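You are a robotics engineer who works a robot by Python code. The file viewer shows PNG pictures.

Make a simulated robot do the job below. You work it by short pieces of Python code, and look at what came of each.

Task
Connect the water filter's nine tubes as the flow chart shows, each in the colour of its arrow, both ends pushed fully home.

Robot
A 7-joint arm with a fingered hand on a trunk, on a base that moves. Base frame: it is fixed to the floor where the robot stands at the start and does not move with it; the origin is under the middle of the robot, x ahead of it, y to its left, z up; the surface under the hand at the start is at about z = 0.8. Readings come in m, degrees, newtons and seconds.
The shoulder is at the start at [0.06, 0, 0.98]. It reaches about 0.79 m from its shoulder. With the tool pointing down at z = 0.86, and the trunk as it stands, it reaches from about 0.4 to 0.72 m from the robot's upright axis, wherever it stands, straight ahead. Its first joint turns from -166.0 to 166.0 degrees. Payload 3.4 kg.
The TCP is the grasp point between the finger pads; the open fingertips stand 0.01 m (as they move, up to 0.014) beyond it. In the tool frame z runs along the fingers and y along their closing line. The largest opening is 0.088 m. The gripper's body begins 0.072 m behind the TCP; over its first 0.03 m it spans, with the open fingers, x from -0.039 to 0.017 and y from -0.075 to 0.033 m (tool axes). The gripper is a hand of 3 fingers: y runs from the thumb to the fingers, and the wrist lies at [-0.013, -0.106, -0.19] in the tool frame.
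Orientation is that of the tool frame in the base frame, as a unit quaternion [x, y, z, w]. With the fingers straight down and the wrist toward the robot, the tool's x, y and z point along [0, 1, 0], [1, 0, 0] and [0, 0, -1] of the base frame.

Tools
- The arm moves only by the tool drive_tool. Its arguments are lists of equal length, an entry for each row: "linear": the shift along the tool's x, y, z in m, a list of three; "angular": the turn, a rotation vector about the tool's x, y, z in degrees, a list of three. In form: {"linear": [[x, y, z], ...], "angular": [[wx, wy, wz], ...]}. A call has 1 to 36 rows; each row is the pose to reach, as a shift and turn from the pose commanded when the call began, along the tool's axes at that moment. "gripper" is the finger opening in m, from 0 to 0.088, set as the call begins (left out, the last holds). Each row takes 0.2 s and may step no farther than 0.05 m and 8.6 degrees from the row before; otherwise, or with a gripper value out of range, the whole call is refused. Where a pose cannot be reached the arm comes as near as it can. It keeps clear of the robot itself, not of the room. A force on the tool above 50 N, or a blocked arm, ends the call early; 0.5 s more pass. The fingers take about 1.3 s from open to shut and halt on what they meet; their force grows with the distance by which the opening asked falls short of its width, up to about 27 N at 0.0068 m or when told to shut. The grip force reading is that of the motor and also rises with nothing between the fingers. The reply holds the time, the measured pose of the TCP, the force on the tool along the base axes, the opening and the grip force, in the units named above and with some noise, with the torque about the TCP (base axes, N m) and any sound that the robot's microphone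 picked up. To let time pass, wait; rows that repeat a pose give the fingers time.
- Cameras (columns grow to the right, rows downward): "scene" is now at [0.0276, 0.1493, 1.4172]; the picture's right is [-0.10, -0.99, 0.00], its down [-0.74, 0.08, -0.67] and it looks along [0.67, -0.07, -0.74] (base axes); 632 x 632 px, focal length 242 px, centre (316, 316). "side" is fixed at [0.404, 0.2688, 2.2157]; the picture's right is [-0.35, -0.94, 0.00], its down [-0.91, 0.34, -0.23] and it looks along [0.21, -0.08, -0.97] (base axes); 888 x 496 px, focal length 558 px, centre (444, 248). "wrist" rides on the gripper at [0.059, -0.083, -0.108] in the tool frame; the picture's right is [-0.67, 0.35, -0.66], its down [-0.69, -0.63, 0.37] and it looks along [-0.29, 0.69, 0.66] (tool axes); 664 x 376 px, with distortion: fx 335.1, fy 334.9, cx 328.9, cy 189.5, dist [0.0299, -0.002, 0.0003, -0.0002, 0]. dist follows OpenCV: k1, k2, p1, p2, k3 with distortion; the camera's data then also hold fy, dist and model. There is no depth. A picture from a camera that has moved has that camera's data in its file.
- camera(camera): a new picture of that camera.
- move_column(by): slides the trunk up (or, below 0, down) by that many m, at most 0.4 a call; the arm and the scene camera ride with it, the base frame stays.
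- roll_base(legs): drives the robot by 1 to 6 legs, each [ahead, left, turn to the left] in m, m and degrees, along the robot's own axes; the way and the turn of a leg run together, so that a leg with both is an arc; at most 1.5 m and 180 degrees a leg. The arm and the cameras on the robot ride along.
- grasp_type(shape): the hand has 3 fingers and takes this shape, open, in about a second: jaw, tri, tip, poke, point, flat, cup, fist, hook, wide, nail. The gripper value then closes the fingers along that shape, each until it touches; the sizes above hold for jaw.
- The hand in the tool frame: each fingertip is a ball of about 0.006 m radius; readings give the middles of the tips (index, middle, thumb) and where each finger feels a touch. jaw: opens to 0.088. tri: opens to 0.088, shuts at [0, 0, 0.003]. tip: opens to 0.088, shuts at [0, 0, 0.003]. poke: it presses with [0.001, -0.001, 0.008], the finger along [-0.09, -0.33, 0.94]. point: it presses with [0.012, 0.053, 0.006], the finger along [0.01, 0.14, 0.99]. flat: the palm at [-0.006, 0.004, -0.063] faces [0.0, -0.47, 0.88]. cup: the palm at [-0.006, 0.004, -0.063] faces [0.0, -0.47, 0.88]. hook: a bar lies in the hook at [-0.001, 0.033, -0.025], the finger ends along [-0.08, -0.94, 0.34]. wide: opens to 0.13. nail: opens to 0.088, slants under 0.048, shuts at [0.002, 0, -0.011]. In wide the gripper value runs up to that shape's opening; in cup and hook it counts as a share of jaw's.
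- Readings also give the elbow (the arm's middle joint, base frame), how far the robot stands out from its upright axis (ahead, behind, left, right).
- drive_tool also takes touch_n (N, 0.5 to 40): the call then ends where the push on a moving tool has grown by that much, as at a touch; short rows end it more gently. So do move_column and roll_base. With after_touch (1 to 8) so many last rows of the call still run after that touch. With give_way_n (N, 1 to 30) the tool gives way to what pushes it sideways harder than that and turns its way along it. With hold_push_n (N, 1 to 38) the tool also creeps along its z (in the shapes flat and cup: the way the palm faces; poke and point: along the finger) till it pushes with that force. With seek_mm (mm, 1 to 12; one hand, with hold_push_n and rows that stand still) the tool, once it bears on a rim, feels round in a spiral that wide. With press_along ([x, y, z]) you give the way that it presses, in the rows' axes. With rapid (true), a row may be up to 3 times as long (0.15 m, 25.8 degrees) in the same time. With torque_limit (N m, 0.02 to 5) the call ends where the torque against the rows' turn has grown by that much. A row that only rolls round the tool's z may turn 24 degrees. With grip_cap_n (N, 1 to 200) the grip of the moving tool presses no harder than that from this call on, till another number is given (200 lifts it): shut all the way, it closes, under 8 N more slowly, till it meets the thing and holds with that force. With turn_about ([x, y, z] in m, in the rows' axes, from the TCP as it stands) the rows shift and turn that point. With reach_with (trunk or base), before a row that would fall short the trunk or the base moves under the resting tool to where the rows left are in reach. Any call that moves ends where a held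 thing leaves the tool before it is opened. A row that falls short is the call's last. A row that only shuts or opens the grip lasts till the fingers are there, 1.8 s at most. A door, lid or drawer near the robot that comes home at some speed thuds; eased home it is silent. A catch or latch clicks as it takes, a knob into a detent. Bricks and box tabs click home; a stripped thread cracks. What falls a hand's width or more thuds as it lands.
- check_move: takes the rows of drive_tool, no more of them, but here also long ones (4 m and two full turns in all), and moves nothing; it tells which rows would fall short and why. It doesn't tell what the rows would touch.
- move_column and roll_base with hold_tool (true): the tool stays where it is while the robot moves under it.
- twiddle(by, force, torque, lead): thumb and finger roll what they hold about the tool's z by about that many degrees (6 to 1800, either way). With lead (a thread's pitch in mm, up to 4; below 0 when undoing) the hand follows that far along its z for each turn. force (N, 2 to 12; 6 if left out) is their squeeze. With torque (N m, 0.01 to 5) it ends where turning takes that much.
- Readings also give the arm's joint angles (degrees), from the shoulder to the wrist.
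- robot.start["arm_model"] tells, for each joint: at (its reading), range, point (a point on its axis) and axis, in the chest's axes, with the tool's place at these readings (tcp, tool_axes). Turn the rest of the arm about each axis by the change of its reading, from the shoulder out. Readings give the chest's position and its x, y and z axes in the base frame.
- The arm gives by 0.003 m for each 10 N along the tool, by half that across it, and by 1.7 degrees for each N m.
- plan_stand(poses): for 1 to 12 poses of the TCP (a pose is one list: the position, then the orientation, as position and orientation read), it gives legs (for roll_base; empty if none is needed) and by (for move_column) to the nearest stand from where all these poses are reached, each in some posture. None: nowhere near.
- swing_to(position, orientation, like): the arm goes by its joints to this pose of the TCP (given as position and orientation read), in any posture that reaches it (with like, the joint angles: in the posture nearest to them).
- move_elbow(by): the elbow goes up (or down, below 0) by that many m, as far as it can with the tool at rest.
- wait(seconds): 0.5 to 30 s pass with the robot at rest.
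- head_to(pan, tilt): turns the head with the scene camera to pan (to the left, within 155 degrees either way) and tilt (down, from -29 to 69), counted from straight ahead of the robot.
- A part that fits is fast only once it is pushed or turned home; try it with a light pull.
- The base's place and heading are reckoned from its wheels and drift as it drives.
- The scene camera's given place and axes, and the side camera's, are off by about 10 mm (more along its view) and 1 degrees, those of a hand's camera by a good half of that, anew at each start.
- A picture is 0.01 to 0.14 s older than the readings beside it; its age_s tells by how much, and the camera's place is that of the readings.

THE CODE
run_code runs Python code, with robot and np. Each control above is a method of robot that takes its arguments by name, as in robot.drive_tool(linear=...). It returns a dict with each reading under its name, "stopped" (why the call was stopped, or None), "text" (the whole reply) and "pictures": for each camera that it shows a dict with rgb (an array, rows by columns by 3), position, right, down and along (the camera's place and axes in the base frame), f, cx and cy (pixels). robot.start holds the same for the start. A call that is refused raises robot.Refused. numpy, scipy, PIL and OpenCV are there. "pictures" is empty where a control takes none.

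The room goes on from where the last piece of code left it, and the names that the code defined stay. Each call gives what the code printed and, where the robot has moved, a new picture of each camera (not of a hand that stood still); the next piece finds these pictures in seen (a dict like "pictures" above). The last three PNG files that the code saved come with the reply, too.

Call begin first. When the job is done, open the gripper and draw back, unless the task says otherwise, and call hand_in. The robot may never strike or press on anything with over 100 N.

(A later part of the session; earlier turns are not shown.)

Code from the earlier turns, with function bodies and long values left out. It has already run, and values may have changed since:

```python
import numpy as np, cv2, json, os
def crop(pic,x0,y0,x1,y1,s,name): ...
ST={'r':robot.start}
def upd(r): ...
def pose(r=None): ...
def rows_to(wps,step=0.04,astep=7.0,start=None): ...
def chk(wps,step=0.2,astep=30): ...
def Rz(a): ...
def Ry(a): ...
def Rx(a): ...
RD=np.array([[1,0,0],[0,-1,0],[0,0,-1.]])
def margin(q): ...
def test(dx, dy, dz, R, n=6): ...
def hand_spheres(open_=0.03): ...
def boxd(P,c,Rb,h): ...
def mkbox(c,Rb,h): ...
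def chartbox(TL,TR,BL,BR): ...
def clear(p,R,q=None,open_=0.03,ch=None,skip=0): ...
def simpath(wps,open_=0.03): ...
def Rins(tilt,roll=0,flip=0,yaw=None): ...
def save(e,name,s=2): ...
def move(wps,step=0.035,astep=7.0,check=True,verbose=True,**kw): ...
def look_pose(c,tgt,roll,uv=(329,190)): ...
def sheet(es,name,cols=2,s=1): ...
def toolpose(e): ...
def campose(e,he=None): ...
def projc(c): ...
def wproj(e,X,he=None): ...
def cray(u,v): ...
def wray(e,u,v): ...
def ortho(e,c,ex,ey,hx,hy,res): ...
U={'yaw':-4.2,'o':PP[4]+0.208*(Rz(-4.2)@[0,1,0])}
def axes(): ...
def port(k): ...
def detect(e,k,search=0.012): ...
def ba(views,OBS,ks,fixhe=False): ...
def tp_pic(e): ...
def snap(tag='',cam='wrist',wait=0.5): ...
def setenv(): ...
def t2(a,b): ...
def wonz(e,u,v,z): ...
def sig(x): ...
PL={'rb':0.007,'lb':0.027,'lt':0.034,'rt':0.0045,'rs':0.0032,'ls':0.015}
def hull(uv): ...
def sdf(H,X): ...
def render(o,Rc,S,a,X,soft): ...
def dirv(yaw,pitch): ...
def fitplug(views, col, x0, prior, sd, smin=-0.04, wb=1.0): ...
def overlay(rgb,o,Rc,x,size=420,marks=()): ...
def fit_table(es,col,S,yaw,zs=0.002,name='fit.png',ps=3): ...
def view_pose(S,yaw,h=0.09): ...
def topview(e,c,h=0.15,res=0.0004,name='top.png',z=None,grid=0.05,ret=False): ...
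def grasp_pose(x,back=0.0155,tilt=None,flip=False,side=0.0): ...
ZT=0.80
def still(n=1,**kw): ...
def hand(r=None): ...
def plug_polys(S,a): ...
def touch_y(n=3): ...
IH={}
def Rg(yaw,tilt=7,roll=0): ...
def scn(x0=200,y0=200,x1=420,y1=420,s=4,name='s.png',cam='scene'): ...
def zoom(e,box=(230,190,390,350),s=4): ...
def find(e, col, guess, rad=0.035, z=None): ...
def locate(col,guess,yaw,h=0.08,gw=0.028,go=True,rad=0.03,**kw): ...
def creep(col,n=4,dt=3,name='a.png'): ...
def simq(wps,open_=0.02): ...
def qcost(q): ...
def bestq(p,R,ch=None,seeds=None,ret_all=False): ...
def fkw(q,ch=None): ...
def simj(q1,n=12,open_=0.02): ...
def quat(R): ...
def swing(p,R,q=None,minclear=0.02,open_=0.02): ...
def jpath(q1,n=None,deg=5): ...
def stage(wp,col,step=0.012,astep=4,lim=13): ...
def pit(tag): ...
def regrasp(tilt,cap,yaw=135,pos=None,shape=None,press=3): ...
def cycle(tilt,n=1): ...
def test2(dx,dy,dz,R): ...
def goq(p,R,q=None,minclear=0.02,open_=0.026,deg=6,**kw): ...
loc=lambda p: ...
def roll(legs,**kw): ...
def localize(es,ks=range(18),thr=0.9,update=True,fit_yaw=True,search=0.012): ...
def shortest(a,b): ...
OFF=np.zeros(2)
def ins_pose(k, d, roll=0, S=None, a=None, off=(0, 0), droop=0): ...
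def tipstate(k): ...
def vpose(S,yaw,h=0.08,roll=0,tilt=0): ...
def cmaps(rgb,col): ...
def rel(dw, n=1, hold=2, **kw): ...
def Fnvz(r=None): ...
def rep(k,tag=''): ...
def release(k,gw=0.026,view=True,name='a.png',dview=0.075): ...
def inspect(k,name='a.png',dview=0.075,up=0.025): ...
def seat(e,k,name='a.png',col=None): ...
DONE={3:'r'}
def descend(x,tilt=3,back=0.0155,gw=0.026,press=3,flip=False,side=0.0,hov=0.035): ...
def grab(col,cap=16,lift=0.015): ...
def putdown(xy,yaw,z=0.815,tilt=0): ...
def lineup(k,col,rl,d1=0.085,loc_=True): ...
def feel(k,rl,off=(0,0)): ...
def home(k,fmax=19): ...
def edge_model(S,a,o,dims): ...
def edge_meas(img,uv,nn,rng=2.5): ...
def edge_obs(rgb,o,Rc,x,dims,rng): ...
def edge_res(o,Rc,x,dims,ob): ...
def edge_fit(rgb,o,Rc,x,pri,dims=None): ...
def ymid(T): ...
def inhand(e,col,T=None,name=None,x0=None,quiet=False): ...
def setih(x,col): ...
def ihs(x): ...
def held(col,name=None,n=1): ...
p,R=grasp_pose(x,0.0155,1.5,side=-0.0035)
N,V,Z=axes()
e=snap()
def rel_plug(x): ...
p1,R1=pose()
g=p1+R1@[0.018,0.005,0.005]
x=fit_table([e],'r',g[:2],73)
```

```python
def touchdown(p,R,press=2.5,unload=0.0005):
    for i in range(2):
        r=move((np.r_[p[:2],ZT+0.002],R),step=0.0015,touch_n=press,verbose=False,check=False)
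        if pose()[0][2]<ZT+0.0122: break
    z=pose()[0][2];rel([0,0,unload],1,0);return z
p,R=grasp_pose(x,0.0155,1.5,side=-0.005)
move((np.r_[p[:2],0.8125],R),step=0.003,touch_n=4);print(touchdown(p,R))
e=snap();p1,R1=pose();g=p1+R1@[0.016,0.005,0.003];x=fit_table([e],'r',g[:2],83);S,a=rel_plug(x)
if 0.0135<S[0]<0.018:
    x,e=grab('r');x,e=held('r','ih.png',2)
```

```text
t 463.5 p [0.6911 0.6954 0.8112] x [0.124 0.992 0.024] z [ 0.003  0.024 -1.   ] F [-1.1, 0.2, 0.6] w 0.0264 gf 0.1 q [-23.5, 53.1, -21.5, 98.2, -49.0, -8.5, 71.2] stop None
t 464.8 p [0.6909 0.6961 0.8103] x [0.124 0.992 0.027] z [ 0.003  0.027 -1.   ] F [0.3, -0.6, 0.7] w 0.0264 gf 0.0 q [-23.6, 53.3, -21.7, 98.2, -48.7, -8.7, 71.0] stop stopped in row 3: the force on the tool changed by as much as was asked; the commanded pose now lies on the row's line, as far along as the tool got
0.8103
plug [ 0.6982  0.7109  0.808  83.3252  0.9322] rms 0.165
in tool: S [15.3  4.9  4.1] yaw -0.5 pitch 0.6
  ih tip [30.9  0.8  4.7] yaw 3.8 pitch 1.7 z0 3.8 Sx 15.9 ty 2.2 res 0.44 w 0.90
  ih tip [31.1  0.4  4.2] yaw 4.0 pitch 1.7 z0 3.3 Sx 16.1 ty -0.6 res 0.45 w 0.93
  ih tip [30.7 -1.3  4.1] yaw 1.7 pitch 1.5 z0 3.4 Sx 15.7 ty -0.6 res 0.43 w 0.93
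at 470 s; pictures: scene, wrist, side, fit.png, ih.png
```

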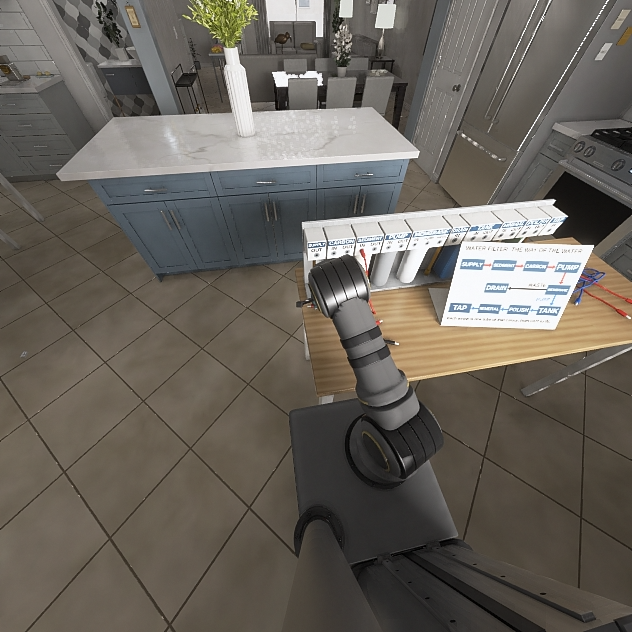

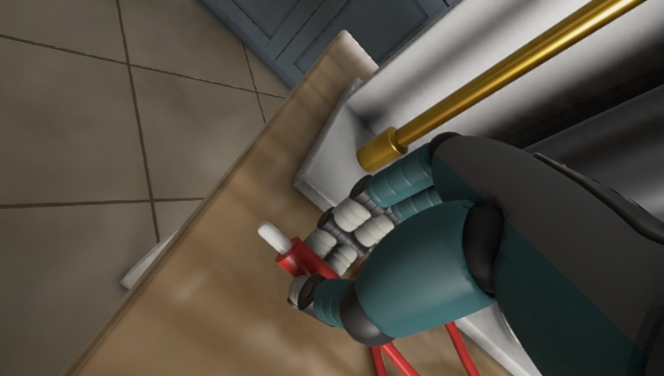

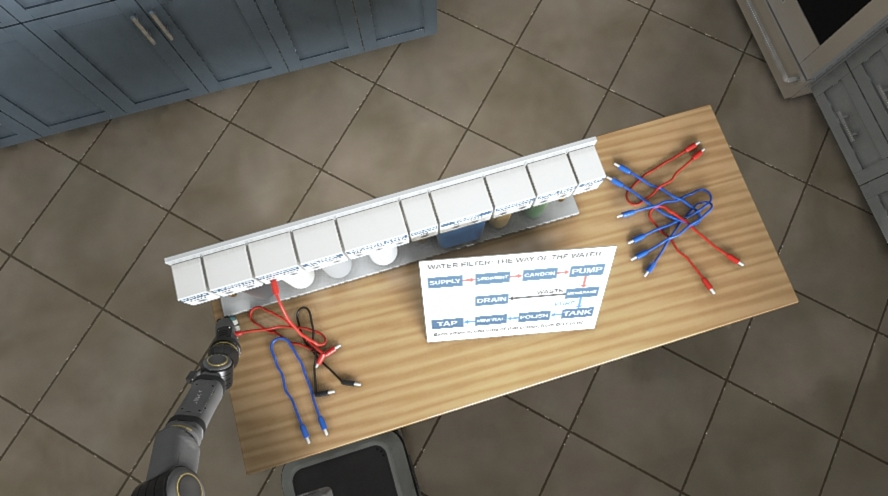

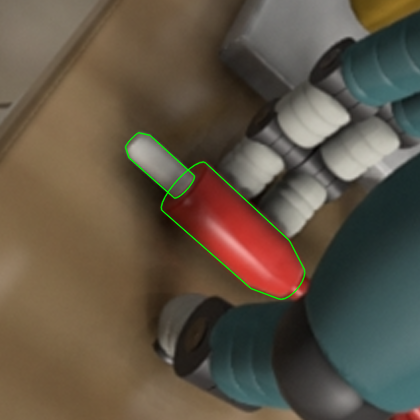

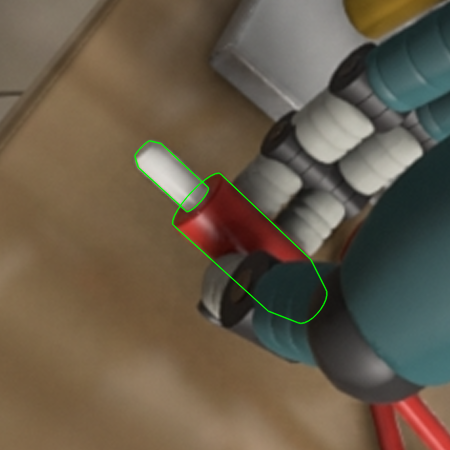

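```python
CM={}
def dr(wps,step=0.01,astep=4,g=0.15,**kw):
    # move from the tracked commanded pose
    if isinstance(wps,tuple): wps=[wps]
    lin,ang=rows_to(wps,step,astep,start=CM['c'])
    r=upd(robot.drive_tool(linear=lin,angular=ang,**kw));p,R=pose();pt,Rt=wps[-1];pt=np.array(pt)
    if r['stopped']:
        p0=CM['c'][0];u=(pt-p0)/np.linalg.norm(pt-p0);pt=p0+u*((p-p0)@u);g=0
    CM['c']=(pt+g*(p-pt),Rt);return r
def lineup(k,col,rl,d1=0.085,loc_=True,d2=0.017,ks=range(18)):
    if d1:
        move(ins_pose(k,d1,rl),step=0.02,astep=5,verbose=False);x,e=held(col)
        if x is None: return None
        if loc_: localize([e],ks=[j for j in ks if j not in DONE],thr=0.86)
        CM['c']=e['tp']
    else: CM['c']=pose()
    return relook(k,col,rl,d2)
def relook(k,col,rl,d2=0.017):
    dr(ins_pose(k,d2,rl),step=0.015);x,e=held(col,'ih.png',3)
    if x is None: return None
    c=clear(*ins_pose(k,-0.015,rl),open_=0.008);print('  clear at home',c,chk([ins_pose(k,-0.021,rl)]).split('\n')[0][:150])
    return x
def feel(k,rl,off=(0,0),depth=0.008):
    dr(ins_pose(k,0.002,rl,off=off),step=0.008)
    dr(ins_pose(k,-depth,rl,off=off),step=0.001,touch_n=2.5);upd(robot.wait(seconds=0.5));rep(k,'felt')
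    return (CM['c'][0]+CM['c'][1]@(IH['S']+IH['a']*PL['ls'])-port(k))@axes()[0]*1000
RL=12
wp=[((0.645,0.685,0.88),Rg(75,8,8)),((0.615,0.68,0.96),Rg(45,12,12)),((0.615,0.68,1.01),Rg(15,8,12))]
simq(wp);move(wp,step=0.02,astep=6)
lineup(0,'r',RL)
d=feel(0,RL);print('depth',d);e=snap();crop(e['pic'],220,180,400,340,4,'a.png')
```

```text
[0.645 0.685 0.88 ] [ 13.  35.  18. 109. -53.  11.  64.] e 0.0002 {'table': 0.035, 'unit': 0.0163, 'chart': 0.3805}
   [0.615 0.68  0.96 ] [ 10.  18.  17. 116. -38.  27.  84.] e 0.0000 {'table': 0.0828, 'unit': 0.0506, 'chart': 0.3787}
   [0.615 0.68  1.01 ] [  1.  18.  14. 104. -36.  55. 108.] e 0.0000 {'table': 0.1584, 'unit': 0.0865, 'chart': 0.3811}
t 473.8 p [0.6146 0.6791 1.0072] x [0.961 0.237 0.139] z [ 0.082  0.235 -0.969] F [0.0, 0.0, 0.3] w 0.0087 gf 16.0 q [-2.9, 17.7, 10.0, 104.3, -34.8, 53.5, 107.0] stop None
  ih tip [32.  -2.7 -2.4] yaw -0.7 pitch -9.4 z0 2.9 Sx 17.2 ty -1.7 res 0.15 w 0.93
ports seen [0]
shift mm/deg [ 0.35  0.6  -0.    0.  ] sd [0.33 0.34 0.7  0.5 ] rms px 0.00
  ih tip [31.7  1.4 -1.7] yaw 5.0 pitch -10.6 z0 4.2 Sx 17.0 ty 5.5 res 0.24 w 0.86
  ih tip [31.5  0.6 -2.1] yaw 3.4 pitch -11.2 z0 4.1 Sx 16.8 ty 5.5 res 0.20 w 0.85
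  ih tip [31.4  0.6 -2. ] yaw 3.4 pitch -11.1 z0 4.2 Sx 16.7 ty 5.5 res 0.20 w 0.85
  clear at home {'table': 0.2174, 'unit': -0.0119, 'chart': 0.4026} would fall short: row 1 (row 1: the arm is stretched; short by 0.026 m and 3.0 degrees; no clear posture reaches the last pose from here; it does with
felt tip [-1.5  0.3  0.8] F [-0.3 -0.2 -0.8] gf 15.7 heard None tx [5.0, -8.2, 0.0] 
depth 6.58542847685913
at 483 s; pictures: scene, wrist, side, ih.png, a.png
```

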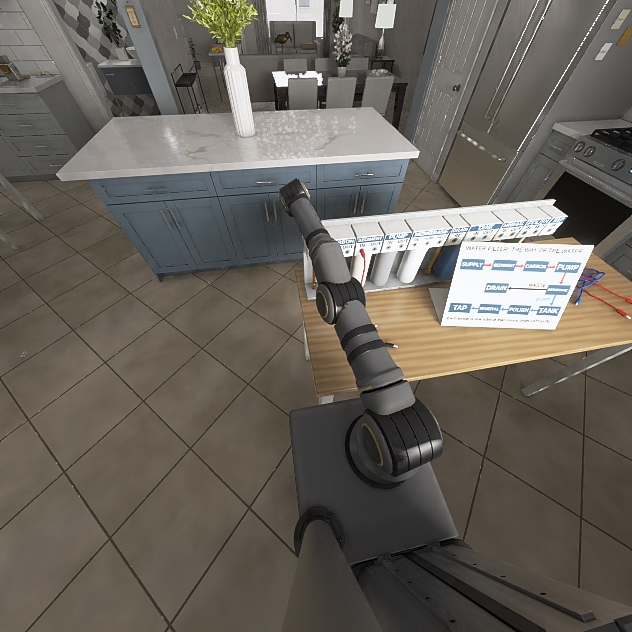

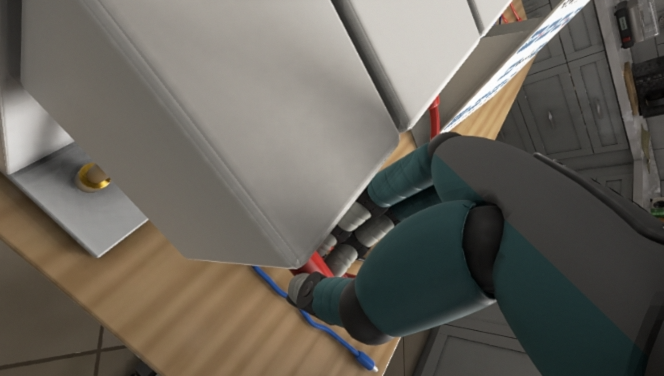

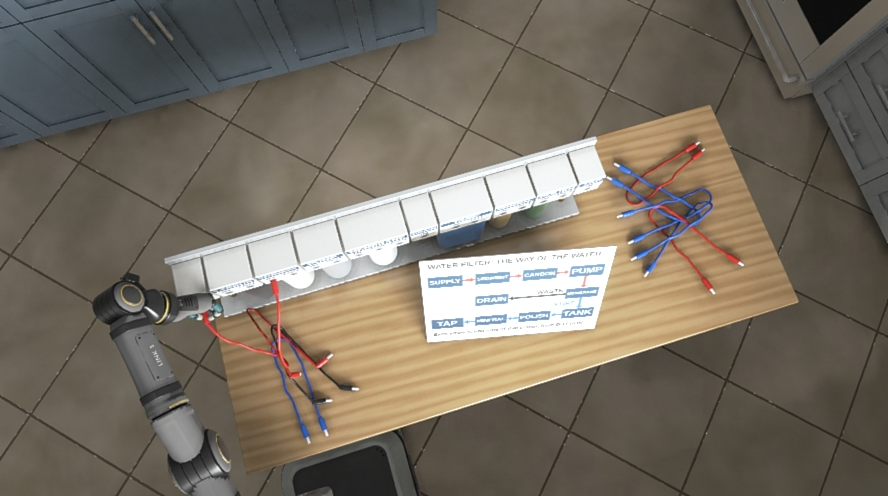

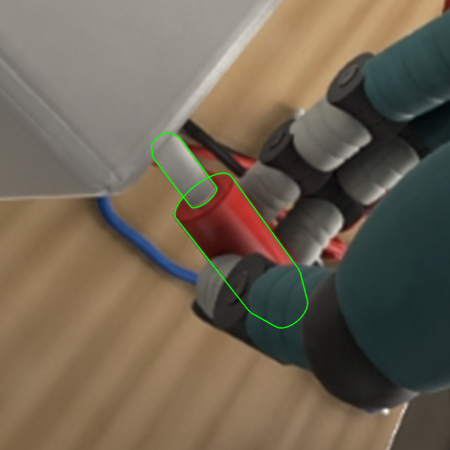

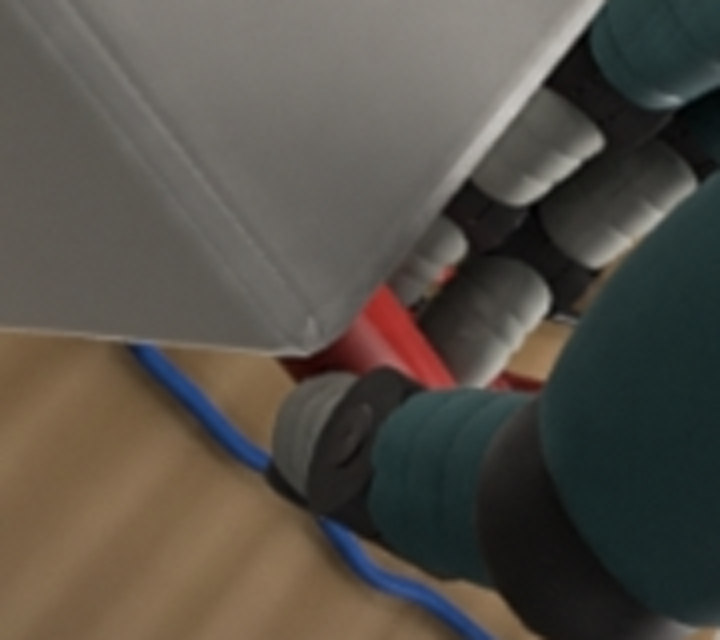

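```python
DR={'d':0.0}
def ins_pose(k,d,roll=0,S=None,a=None,off=(0,0),droop=None):
    S=IH['S'] if S is None else S;a=IH['a'] if a is None else a;droop=DR['d'] if droop is None else droop
    N,V,Z=axes();R=Rz(U['yaw'])@Rx(roll)@Ry(droop)@RD@shortest(a,np.array([1.,0,0]))
    tip=port(k)-N*d+V*(off[0]+OFF[0])+Z*(off[1]+OFF[1])
    return tip-R@(S+a*PL['ls']),R
print(ST['r']['text'].split('\n')[-1])
move((pose()[0]-N*0.03,None),check=False)
DR['d']=-12
lineup(0,'r',RL,d1=0.08,d2=0.02)
```

```text
head pan, tilt: [-10.0, 54.9]
t 484.4 p [0.678  0.6811 1.0255] x [ 0.985  0.046 -0.165] z [-0.171  0.212 -0.962] F [0.0, -1.2, 0.1] w 0.0089 gf 16.2 q [-7.2, 49.8, 7.5, 50.0, -28.8, 92.9, 96.4] stop None
  ih tip [31.1 -2.8 -5.8] yaw -1.3 pitch -17.6 z0 4.0 Sx 16.8 ty 2.7 res 0.17 w 0.95
ports seen [0]
shift mm/deg [-0.08 -0.43  0.    0.  ] sd [0.33 0.38 0.7  0.5 ] rms px 0.00
  ih tip [30.6 -3.6 -9.1] yaw -1.7 pitch -24.2 z0 4.7 Sx 17.0 ty 0.3 res 0.19 w 0.89
  ih tip [30.6 -3.6 -9.1] yaw -1.8 pitch -24.2 z0 4.7 Sx 17.0 ty 0.3 res 0.19 w 0.90
  ih tip [30.7 -3.8 -9.3] yaw -2.3 pitch -24.6 z0 4.7 Sx 17.1 ty 0.3 res 0.18 w 0.89
  clear at home {'table': 0.2107, 'unit': -0.0087, 'chart': 0.4021} would fall short: row 1 (row 1: the arm is stretched; short by 0.023 m and 4.0 degrees; no clear posture reaches the last pose from here; it does with
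at 491 s; pictures: scene, wrist, side, ih.png
```

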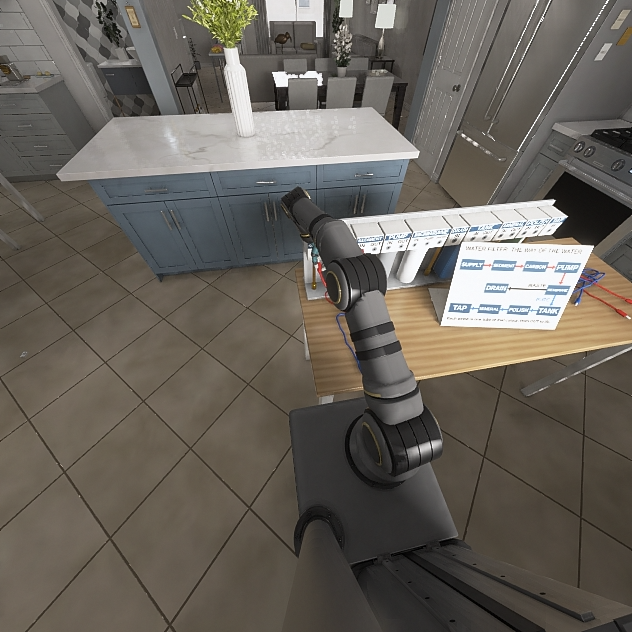

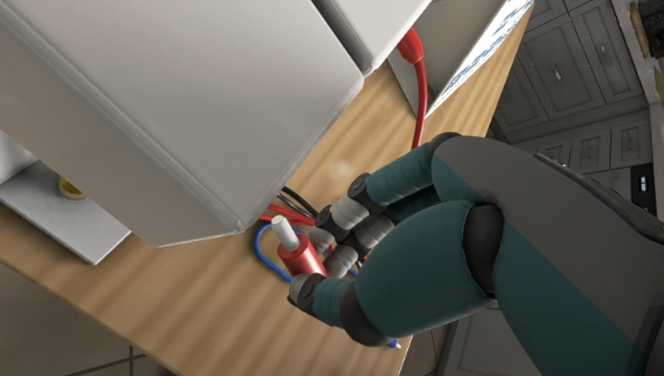

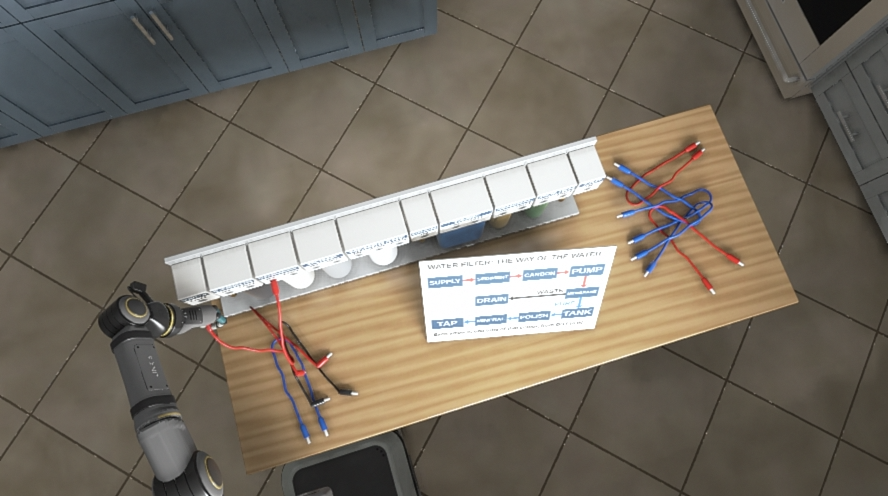

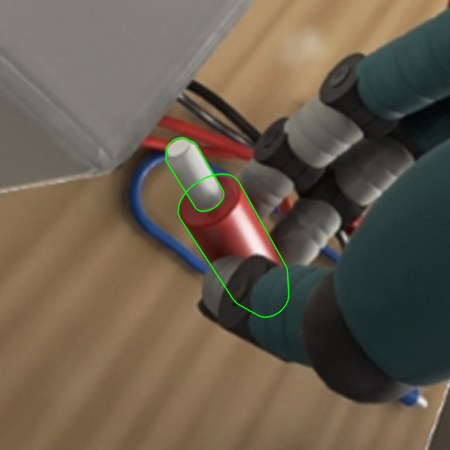

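```python
DR['d']=0
wp=[((0.64,0.67,0.96),Rg(30,10,12)),((0.655,0.68,0.87),Rg(65,5,8)),((0.675,0.69,0.822),Rg(80,1.5,0))]
simq(wp);r=move(wp,step=0.035,astep=8);hand()
r=move(((0.675,0.69,0.811),None),step=0.002,touch_n=5);hand()
still(3,gripper=0.021,grip_cap_n=200);e=snap();save(e,'a.png',1.5)
p1,R1=pose();g=p1+R1@[0.016,0.003,0.004];x=fit_table([e],'r',g[:2],80);S,a=rel_plug(x)
```

```text
[0.64 0.67 0.96] [ -1.  24.   7. 106. -38.  37.  96.] e 0.0001 {'table': 0.1503, 'unit': 0.03, 'chart': 0.3733}
   [0.655 0.68  0.87 ] [  1.  37.   6. 106. -55.  15.  78.] e 0.0000 {'table': 0.062, 'unit': 0.0368, 'chart': 0.3738}
   [0.675 0.69  0.822] [-35.  54. -35. 104. -56. -14.  89.] e 0.0001 {'table': 0.0168, 'unit': 0.0211, 'chart': 0.3893}
t 494.5 p [0.6734 0.6903 0.8212] x [0.175 0.984 0.024] z [ 0.006  0.024 -1.   ] F [-0.4, -0.3, 1.4] w 0.004 gf 0.1 q [-36.7, 54.2, -36.5, 104.0, -57.6, -15.0, 90.6] stop None
w 0.004 gf 0.1 tips [[0.0048, 0.0043, 0.0019], [-0.0091, 0.0004, 0.002], [0.0014, -0.0019, -0.0009]] touch None stop None snd []
t 495.6 p [0.6739 0.6894 0.8227] x [0.176 0.984 0.024] z [ 0.006  0.024 -1.   ] F [1.0, 0.2, 1.5] w 0.0002 gf 16.1 q [-36.5, 53.9, -36.2, 104.0, -57.9, -14.6, 90.7] stop stopped in row 1: the held thing left the tool; the commanded pose is now the measured one
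w 0.0002 gf 16.1 tips [[0.0042, 0.0035, 0.003], [-0.009, -0.0005, 0.0016], [-0.0008, -0.0022, 0.0016]] touch None stop stopped in row 1: the held thing left the tool; the commanded pose is now the measured one snd []
plug [ 0.6838  0.7031  0.8071 81.341   0.1268] rms 0.219
in tool: S [15.2  7.5 15.7] yaw -1.5 pitch 1.1
at 498 s; pictures: scene, wrist, side, a.png, fit.png
```

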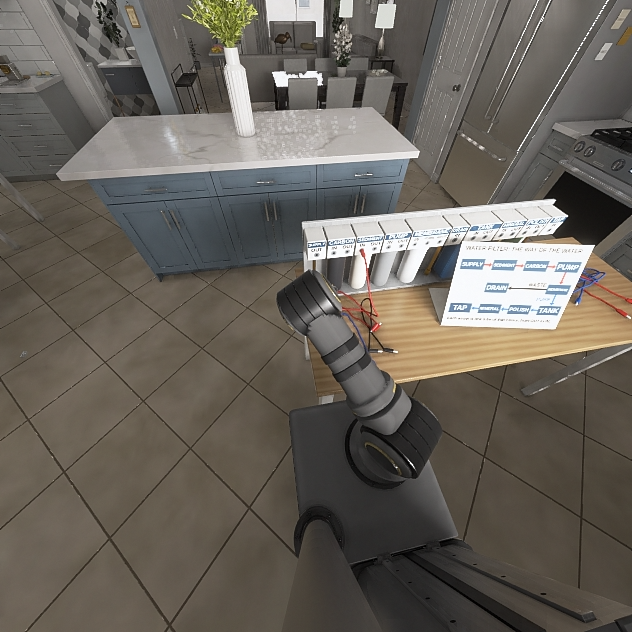

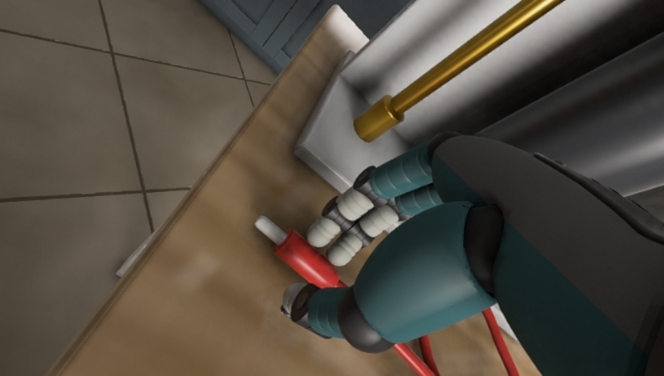

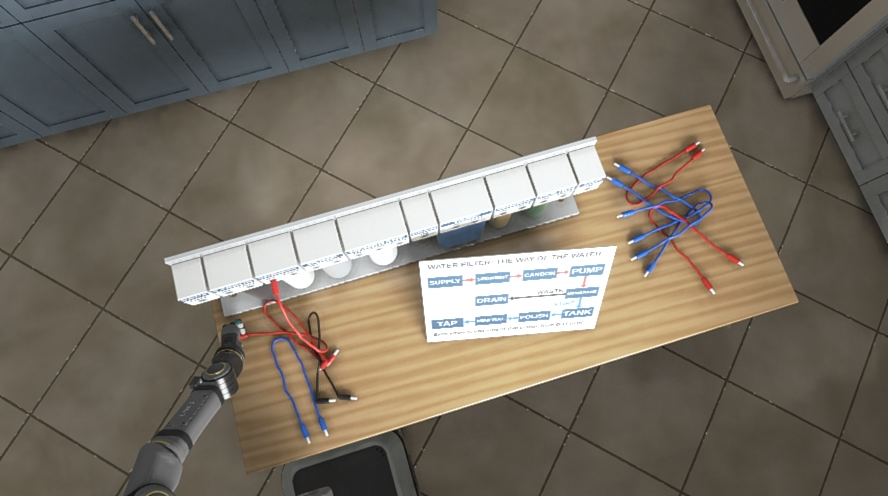

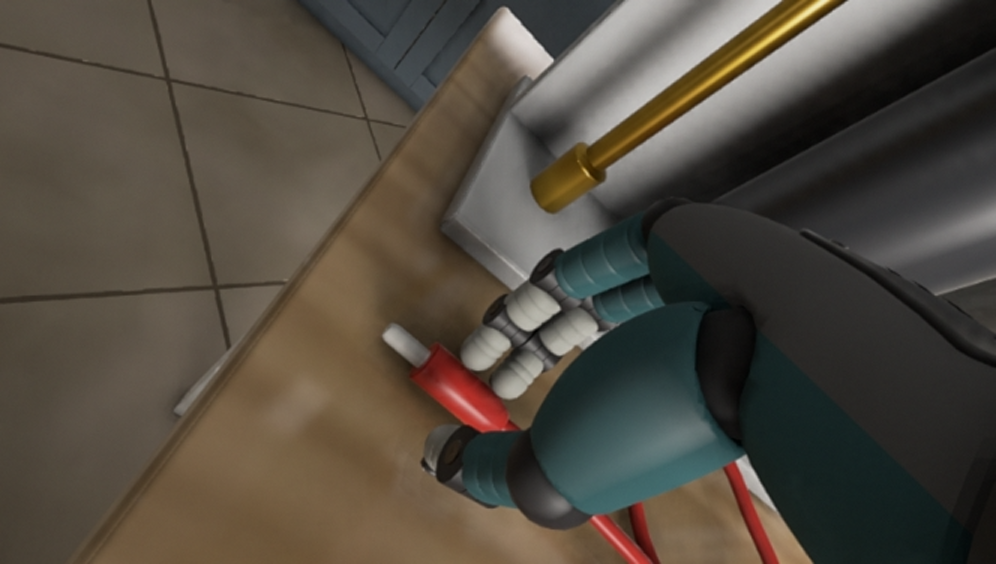

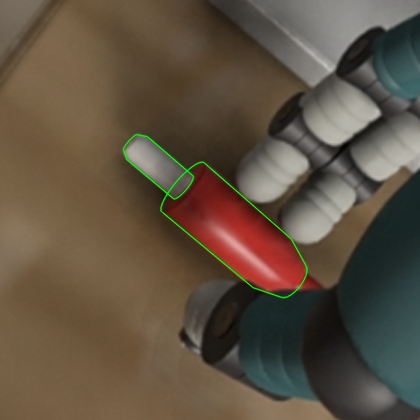

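```python
p,R=grasp_pose(x,0.016,1.5)
move((np.r_[p[:2],0.822],R),gripper=0.026,verbose=False);move((np.r_[p[:2],0.816],R),verbose=False);print(touchdown(p,R))
still(4,gripper=0.0095);hand()
move((pose()[0]+[0,0,0.015],None),verbose=False);IH.clear();x,e=held('r','ih.png',2);hand()
move(((0.65,0.685,0.88),Rg(75,3,8)),step=0.02,verbose=False);x,e=held('r');hand()
if x is not None and abs(x[4])<12:
    move(((0.63,0.68,0.94),Rg(50,3,12)),step=0.02,verbose=False);x,e=held('r');hand()
    still(10);x,e=held('r');hand()
```

```text
t 501.1 p [0.6801 0.6879 0.8097] x [0.15  0.988 0.024] z [ 0.     0.024 -1.   ] F [0.1, 0.2, 2.1] w 0.0263 gf 0.0 q [-33.7, 56.5, -34.5, 100.8, -58.7, -15.3, 89.9] stop stopped in row 7: the force on the tool changed by as much as was asked; the commanded pose now lies on the row's line, as far along as the tool got
0.8097
w 0.0112 gf 7.3 tips [[0.0047, 0.0111, 0.0032], [-0.0092, 0.0105, 0.0028], [-0.0001, -0.0117, 0.0018]] touch [[0.0046, 0.0075, 0.0032], [-0.0086, 0.0062, 0.0037], [0.0001, -0.0077, 0.0033]] stop None snd []
  ih tip [28.8  2.7  7.2] yaw 1.9 pitch 3.2 z0 5.6 Sx 13.8 ty -1.4 res 0.22 w 0.86
  ih tip [29.1  1.8  6.7] yaw 1.2 pitch 3.1 z0 5.1 Sx 14.1 ty -1.4 res 0.30 w 0.87
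w 0.0103 gf 6.8 tips [[0.0054, 0.0106, 0.0031], [-0.0091, 0.0097, 0.0022], [0.0002, -0.0125, 0.002]] touch [[0.0047, 0.0057, 0.0029], [-0.0093, 0.0064, 0.0035], [0.0004, -0.0077, 0.0022]] stop None snd []
  ih tip [30.4  0.3  1.5] yaw 2.3 pitch -2.3 z0 2.7 Sx 15.5 ty -1.2 res 0.31 w 0.83
w 0.0088 gf 4.2 tips [[0.0054, 0.0106, 0.0031], [-0.0092, 0.0096, 0.0048], [0.001, -0.0117, 0.0032]] touch [[0.0043, 0.0059, 0.0036], [-0.01, 0.0062, 0.0024], [0.0, -0.0084, 0.0031]] stop None snd []
CHECK would fall short: row 4 (row 4: joint 7 at its end (1 is at the shoulder); short by 0.008 m and 4.0 degrees; another posture of the arm reaches the last pose; with reach_with the robot looks for a place from which the rows are in reach)
fingertips at the last pose, as now bent (base frame): [[0.641, 0.676, 0.934], [0.63, 0.666, 0.934], [0.62, 0.688, 0.94]]
Traceback (most recent call last):
  File "code80", line 8, in <module>
    move(((0.63,0.68,0.94),Rg(50,3,12)),step=0.02,verbose=False);x,e=held('r');hand()
    ~~~~^^^^^^^^^^^^^^^^^^^^^^^^^^^^^^^^^^^^^^^^^^^^^^^^^^^^^^^^
  File "code9", line 19, in move
    print('CHECK',c);raise RuntimeError('unreachable')
                     ^^^^^^^^^^^^^^^^^^^^^^^^^^^^^^^^^
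RuntimeError: unreachable
at 510 s; pictures: scene, wrist, side, ih.png
```

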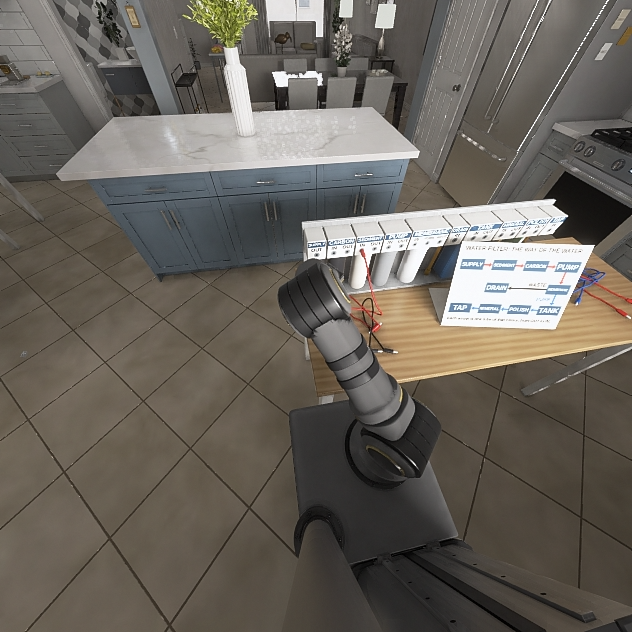

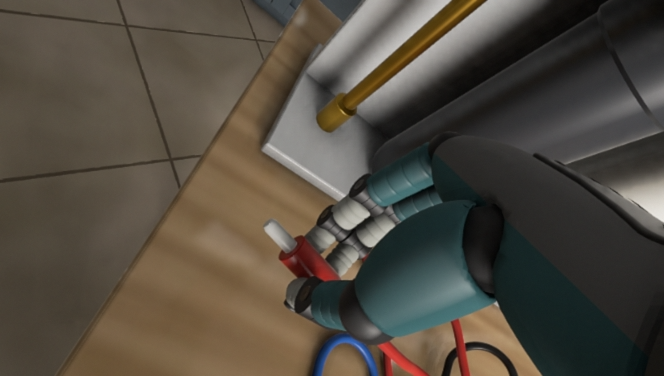

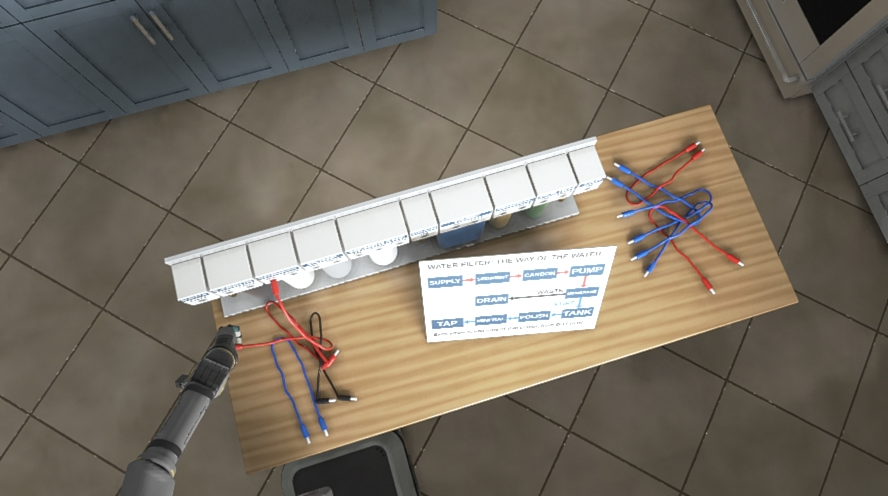

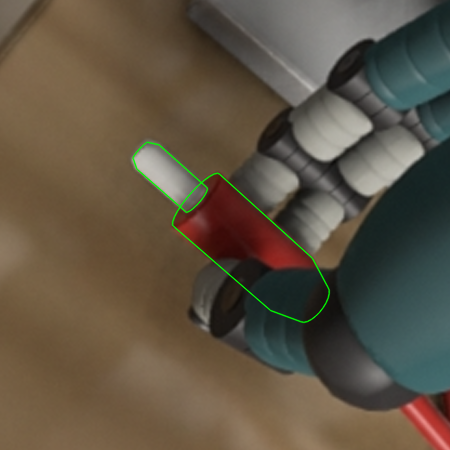

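```python
move(((0.68,0.688,0.822),Rg(81,1.5)),step=0.02,verbose=False,gripper=0.0,grip_cap_n=16);move(((0.68,0.688,0.812),None),step=0.003,touch_n=4,verbose=False)
still(3,gripper=0.026);move([(pose()[0]+[0,0,0.03],None),((0.63,0.68,0.88),None)],verbose=False)
upd(robot.grasp_type(shape='tri'));still(3,gripper=0.026)
goq((0.52,0.56,0.95),Rg(40,0,20),[10,20,20,110,-30,40,70])
e1=snap();save(e1,'a.png')
goq((0.52,0.46,0.96),Rg(100,0,25),[20,20,20,110,20,40,-20])
e2=snap();save(e2,'b.png')
```

```text
t 525.1 p [0.5216 0.5624 0.9493] x [0.764 0.646 0.004] z [-0.215  0.261 -0.941] F [-0.1, 0.2, -0.3] w 0.0258 gf 0.0 q [29.3, 12.1, 17.1, 122.7, -23.6, 33.4, 52.2] stop None
t 529.4 p [0.5188 0.4563 0.9596] x [-0.173  0.985  0.   ] z [-0.413 -0.072 -0.908] F [0.0, -0.2, 0.3] w 0.0258 gf 0.2 q [59.8, 27.5, 33.7, 102.3, -9.1, 45.7, -37.4] stop None
at 530 s; pictures: scene, wrist, side, a.png, b.png
```

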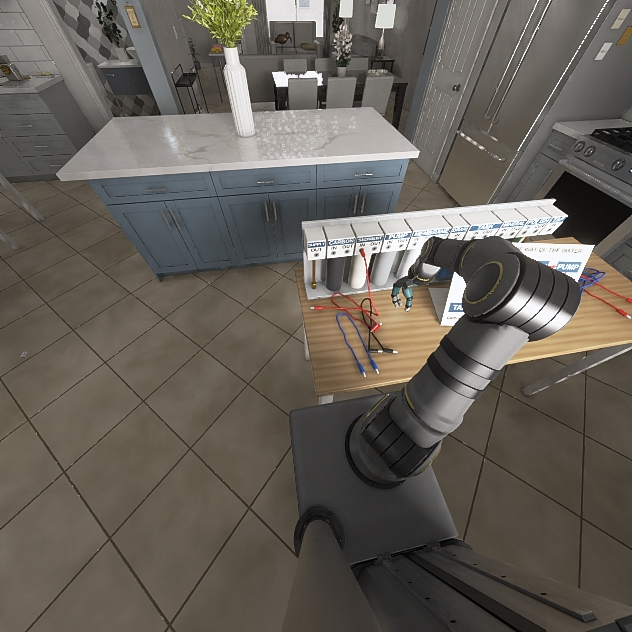

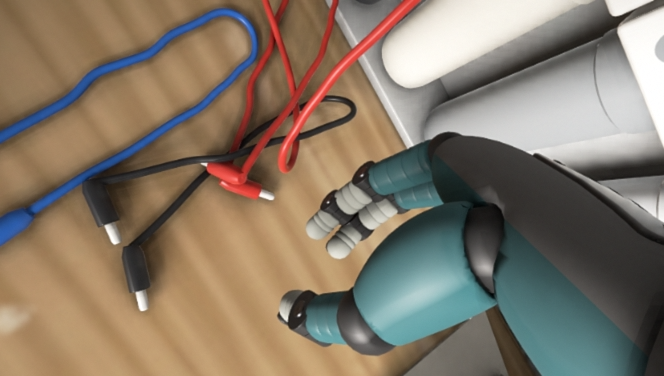

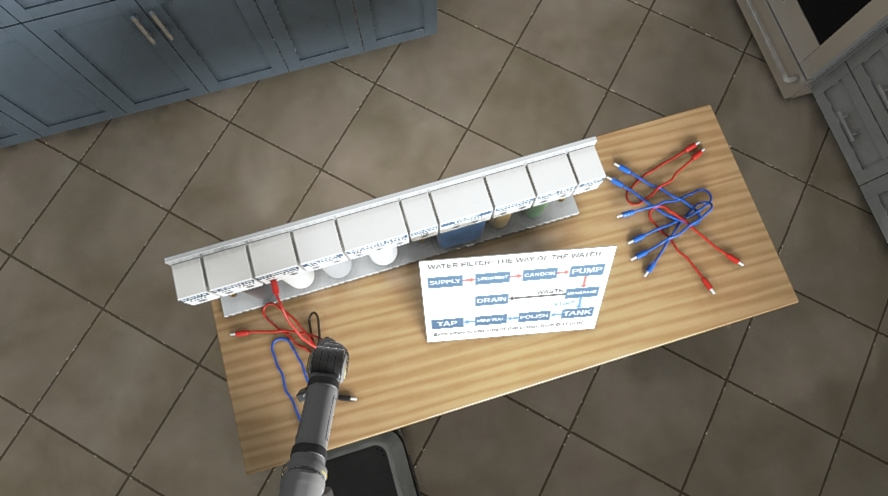

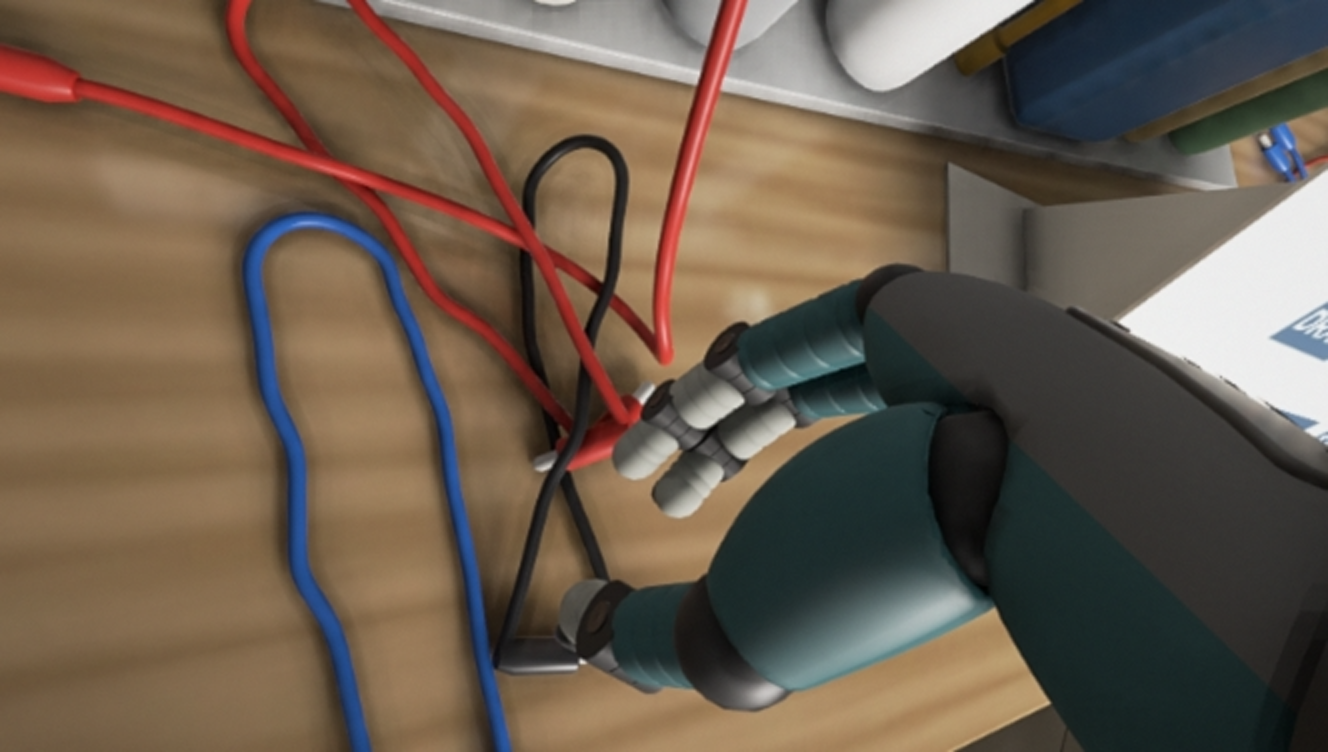

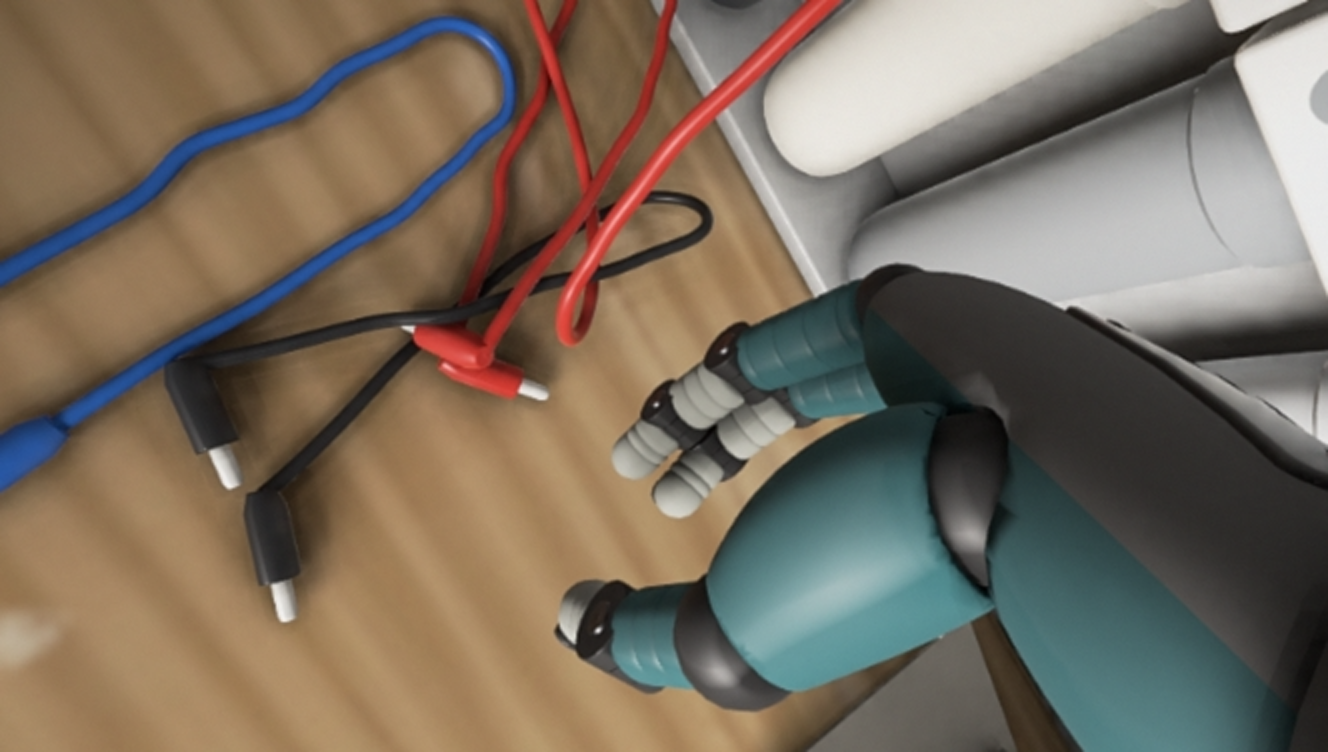

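```python
BACK=0.0175
def pick(col,guess,yaw,cap=20,tilt=1.5,view=True,gw=0.026,side=0.0,q=None,rad=0.03,vroll=8,h=0.075,hov=0.03):
    if view:
        w=vpose(guess,yaw,h,vroll)
        if q is None: s=simpath([w],gw);assert min(s[0].values())>0.008 and s[1]<0.002,s;move(w,gripper=gw,verbose=False)
        else: goq(*w,q,minclear=0.008,gripper=gw,verbose=False)
    x=locate(col,guess,yaw,go=False,rad=rad)
    p,R=grasp_pose(x,BACK,tilt,side=side)
    move([(np.r_[p[:2],ZT+0.010+hov],R),(np.r_[p[:2],ZT+0.019],R)],gripper=gw,verbose=False,step=0.025)
    move((np.r_[p[:2],ZT+0.016],R),verbose=False,check=False)
    z=touchdown(p,R)
    if z>ZT+0.0125: print('blocked at',z);e=snap();save(e,'a.png',1.5);return None
    return close(col,cap)
def close(col,cap=20):
    still(3,gripper=0.0,grip_cap_n=cap);move((pose()[0]+[0,0,0.015],None),verbose=False,check=False);IH.clear()
    IH['x']=np.array([BACK,-0.001,0.004,0,2]);x,e=held(col,'ih.png',1);hand();return x
def ymid(T):
    w=np.clip((T[2,0]-T[1,0])/(T[0,0]-T[1,0]),0,1);return ((T[0,1]*w+T[1,1]*(1-w))+T[2,1])/2
goq((0.58,0.62,0.95),Rg(80,0,15),[10,25,20,110,-20,30,30])
x=pick('r',(0.683,0.70),83,q=[10,45,20,95,-40,20,50])
wp=[((0.63,0.67,0.89),Rg(70,20,20)),((0.61,0.675,0.97),Rg(35,15,40)),ins_pose(0,0.085,45)]
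simq(wp+[ins_pose(0,-0.018,45,droop=min(0,IH['x'][4]-4))])
```

```text
t 532.0 p [0.5818 0.6194 0.9512] x [0.17  0.986 0.003] z [-0.26   0.047 -0.964] F [-1.1, 0.4, 0.6] w 0.0258 gf 0.0 q [29.0, 18.8, 25.2, 115.2, -17.5, 27.1, 14.3] stop None
found [ 1.8058  0.6905  0.698  78.    ]
plug [ 0.6906  0.6984  0.8071 76.8926 -1.2462] rms 0.168
t 537.7 p [0.6859 0.6811 0.8109] x [0.222 0.975 0.028] z [ 0.006  0.028 -1.   ] F [0.0, -0.6, 1.5] w 0.0258 gf 0.0 q [-21.7, 52.0, -19.9, 99.5, -27.5, -5.6, 52.7] stop stopped in row 6: the force on the tool changed by as much as was asked; the commanded pose now lies on the row's line, as far along as the tool got
  ih tip [32.1 -2.2  4.3] yaw -2.3 pitch 5.5 z0 1.2 Sx 17.2 ty 1.2 res 0.38 w 0.92
w 0.0066 gf 19.7 tips [[0.0067, 0.0097, 0.0041], [-0.0083, 0.01, 0.003], [-0.0007, -0.0106, 0.0023]] touch [[0.0064, 0.0069, 0.0034], [-0.0079, 0.0066, 0.0012], [-0.0003, -0.0086, 0.0025]] stop None snd []
   [0.63 0.67 0.89] [ 36.  39.  36. 106. -23.  21.  36.] e 0.0001 {'table': 0.0292, 'unit': 0.0147, 'chart': 0.3276}
   [0.61  0.675 0.97 ] [ 33.  28.  33. 101.  -8.  47.  62.] e 0.0000 {'table': 0.0864, 'unit': 0.0601, 'chart': 0.3312}
   [0.6239 0.6845 1.0218] [25. 24. 27. 94. -3. 61. 97.] e 0.0002 {'table': 0.1611, 'unit': 0.0813, 'chart': 0.3421}
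   [0.7267 0.6786 1.0218] [ 14.  50.  24.  53. -11.  77.  99.] e 0.0001 {'table': 0.206, 'unit': 0.0017, 'chart': 0.3576}
at 541 s; pictures: scene, wrist, side, fit.png, ih.png
```

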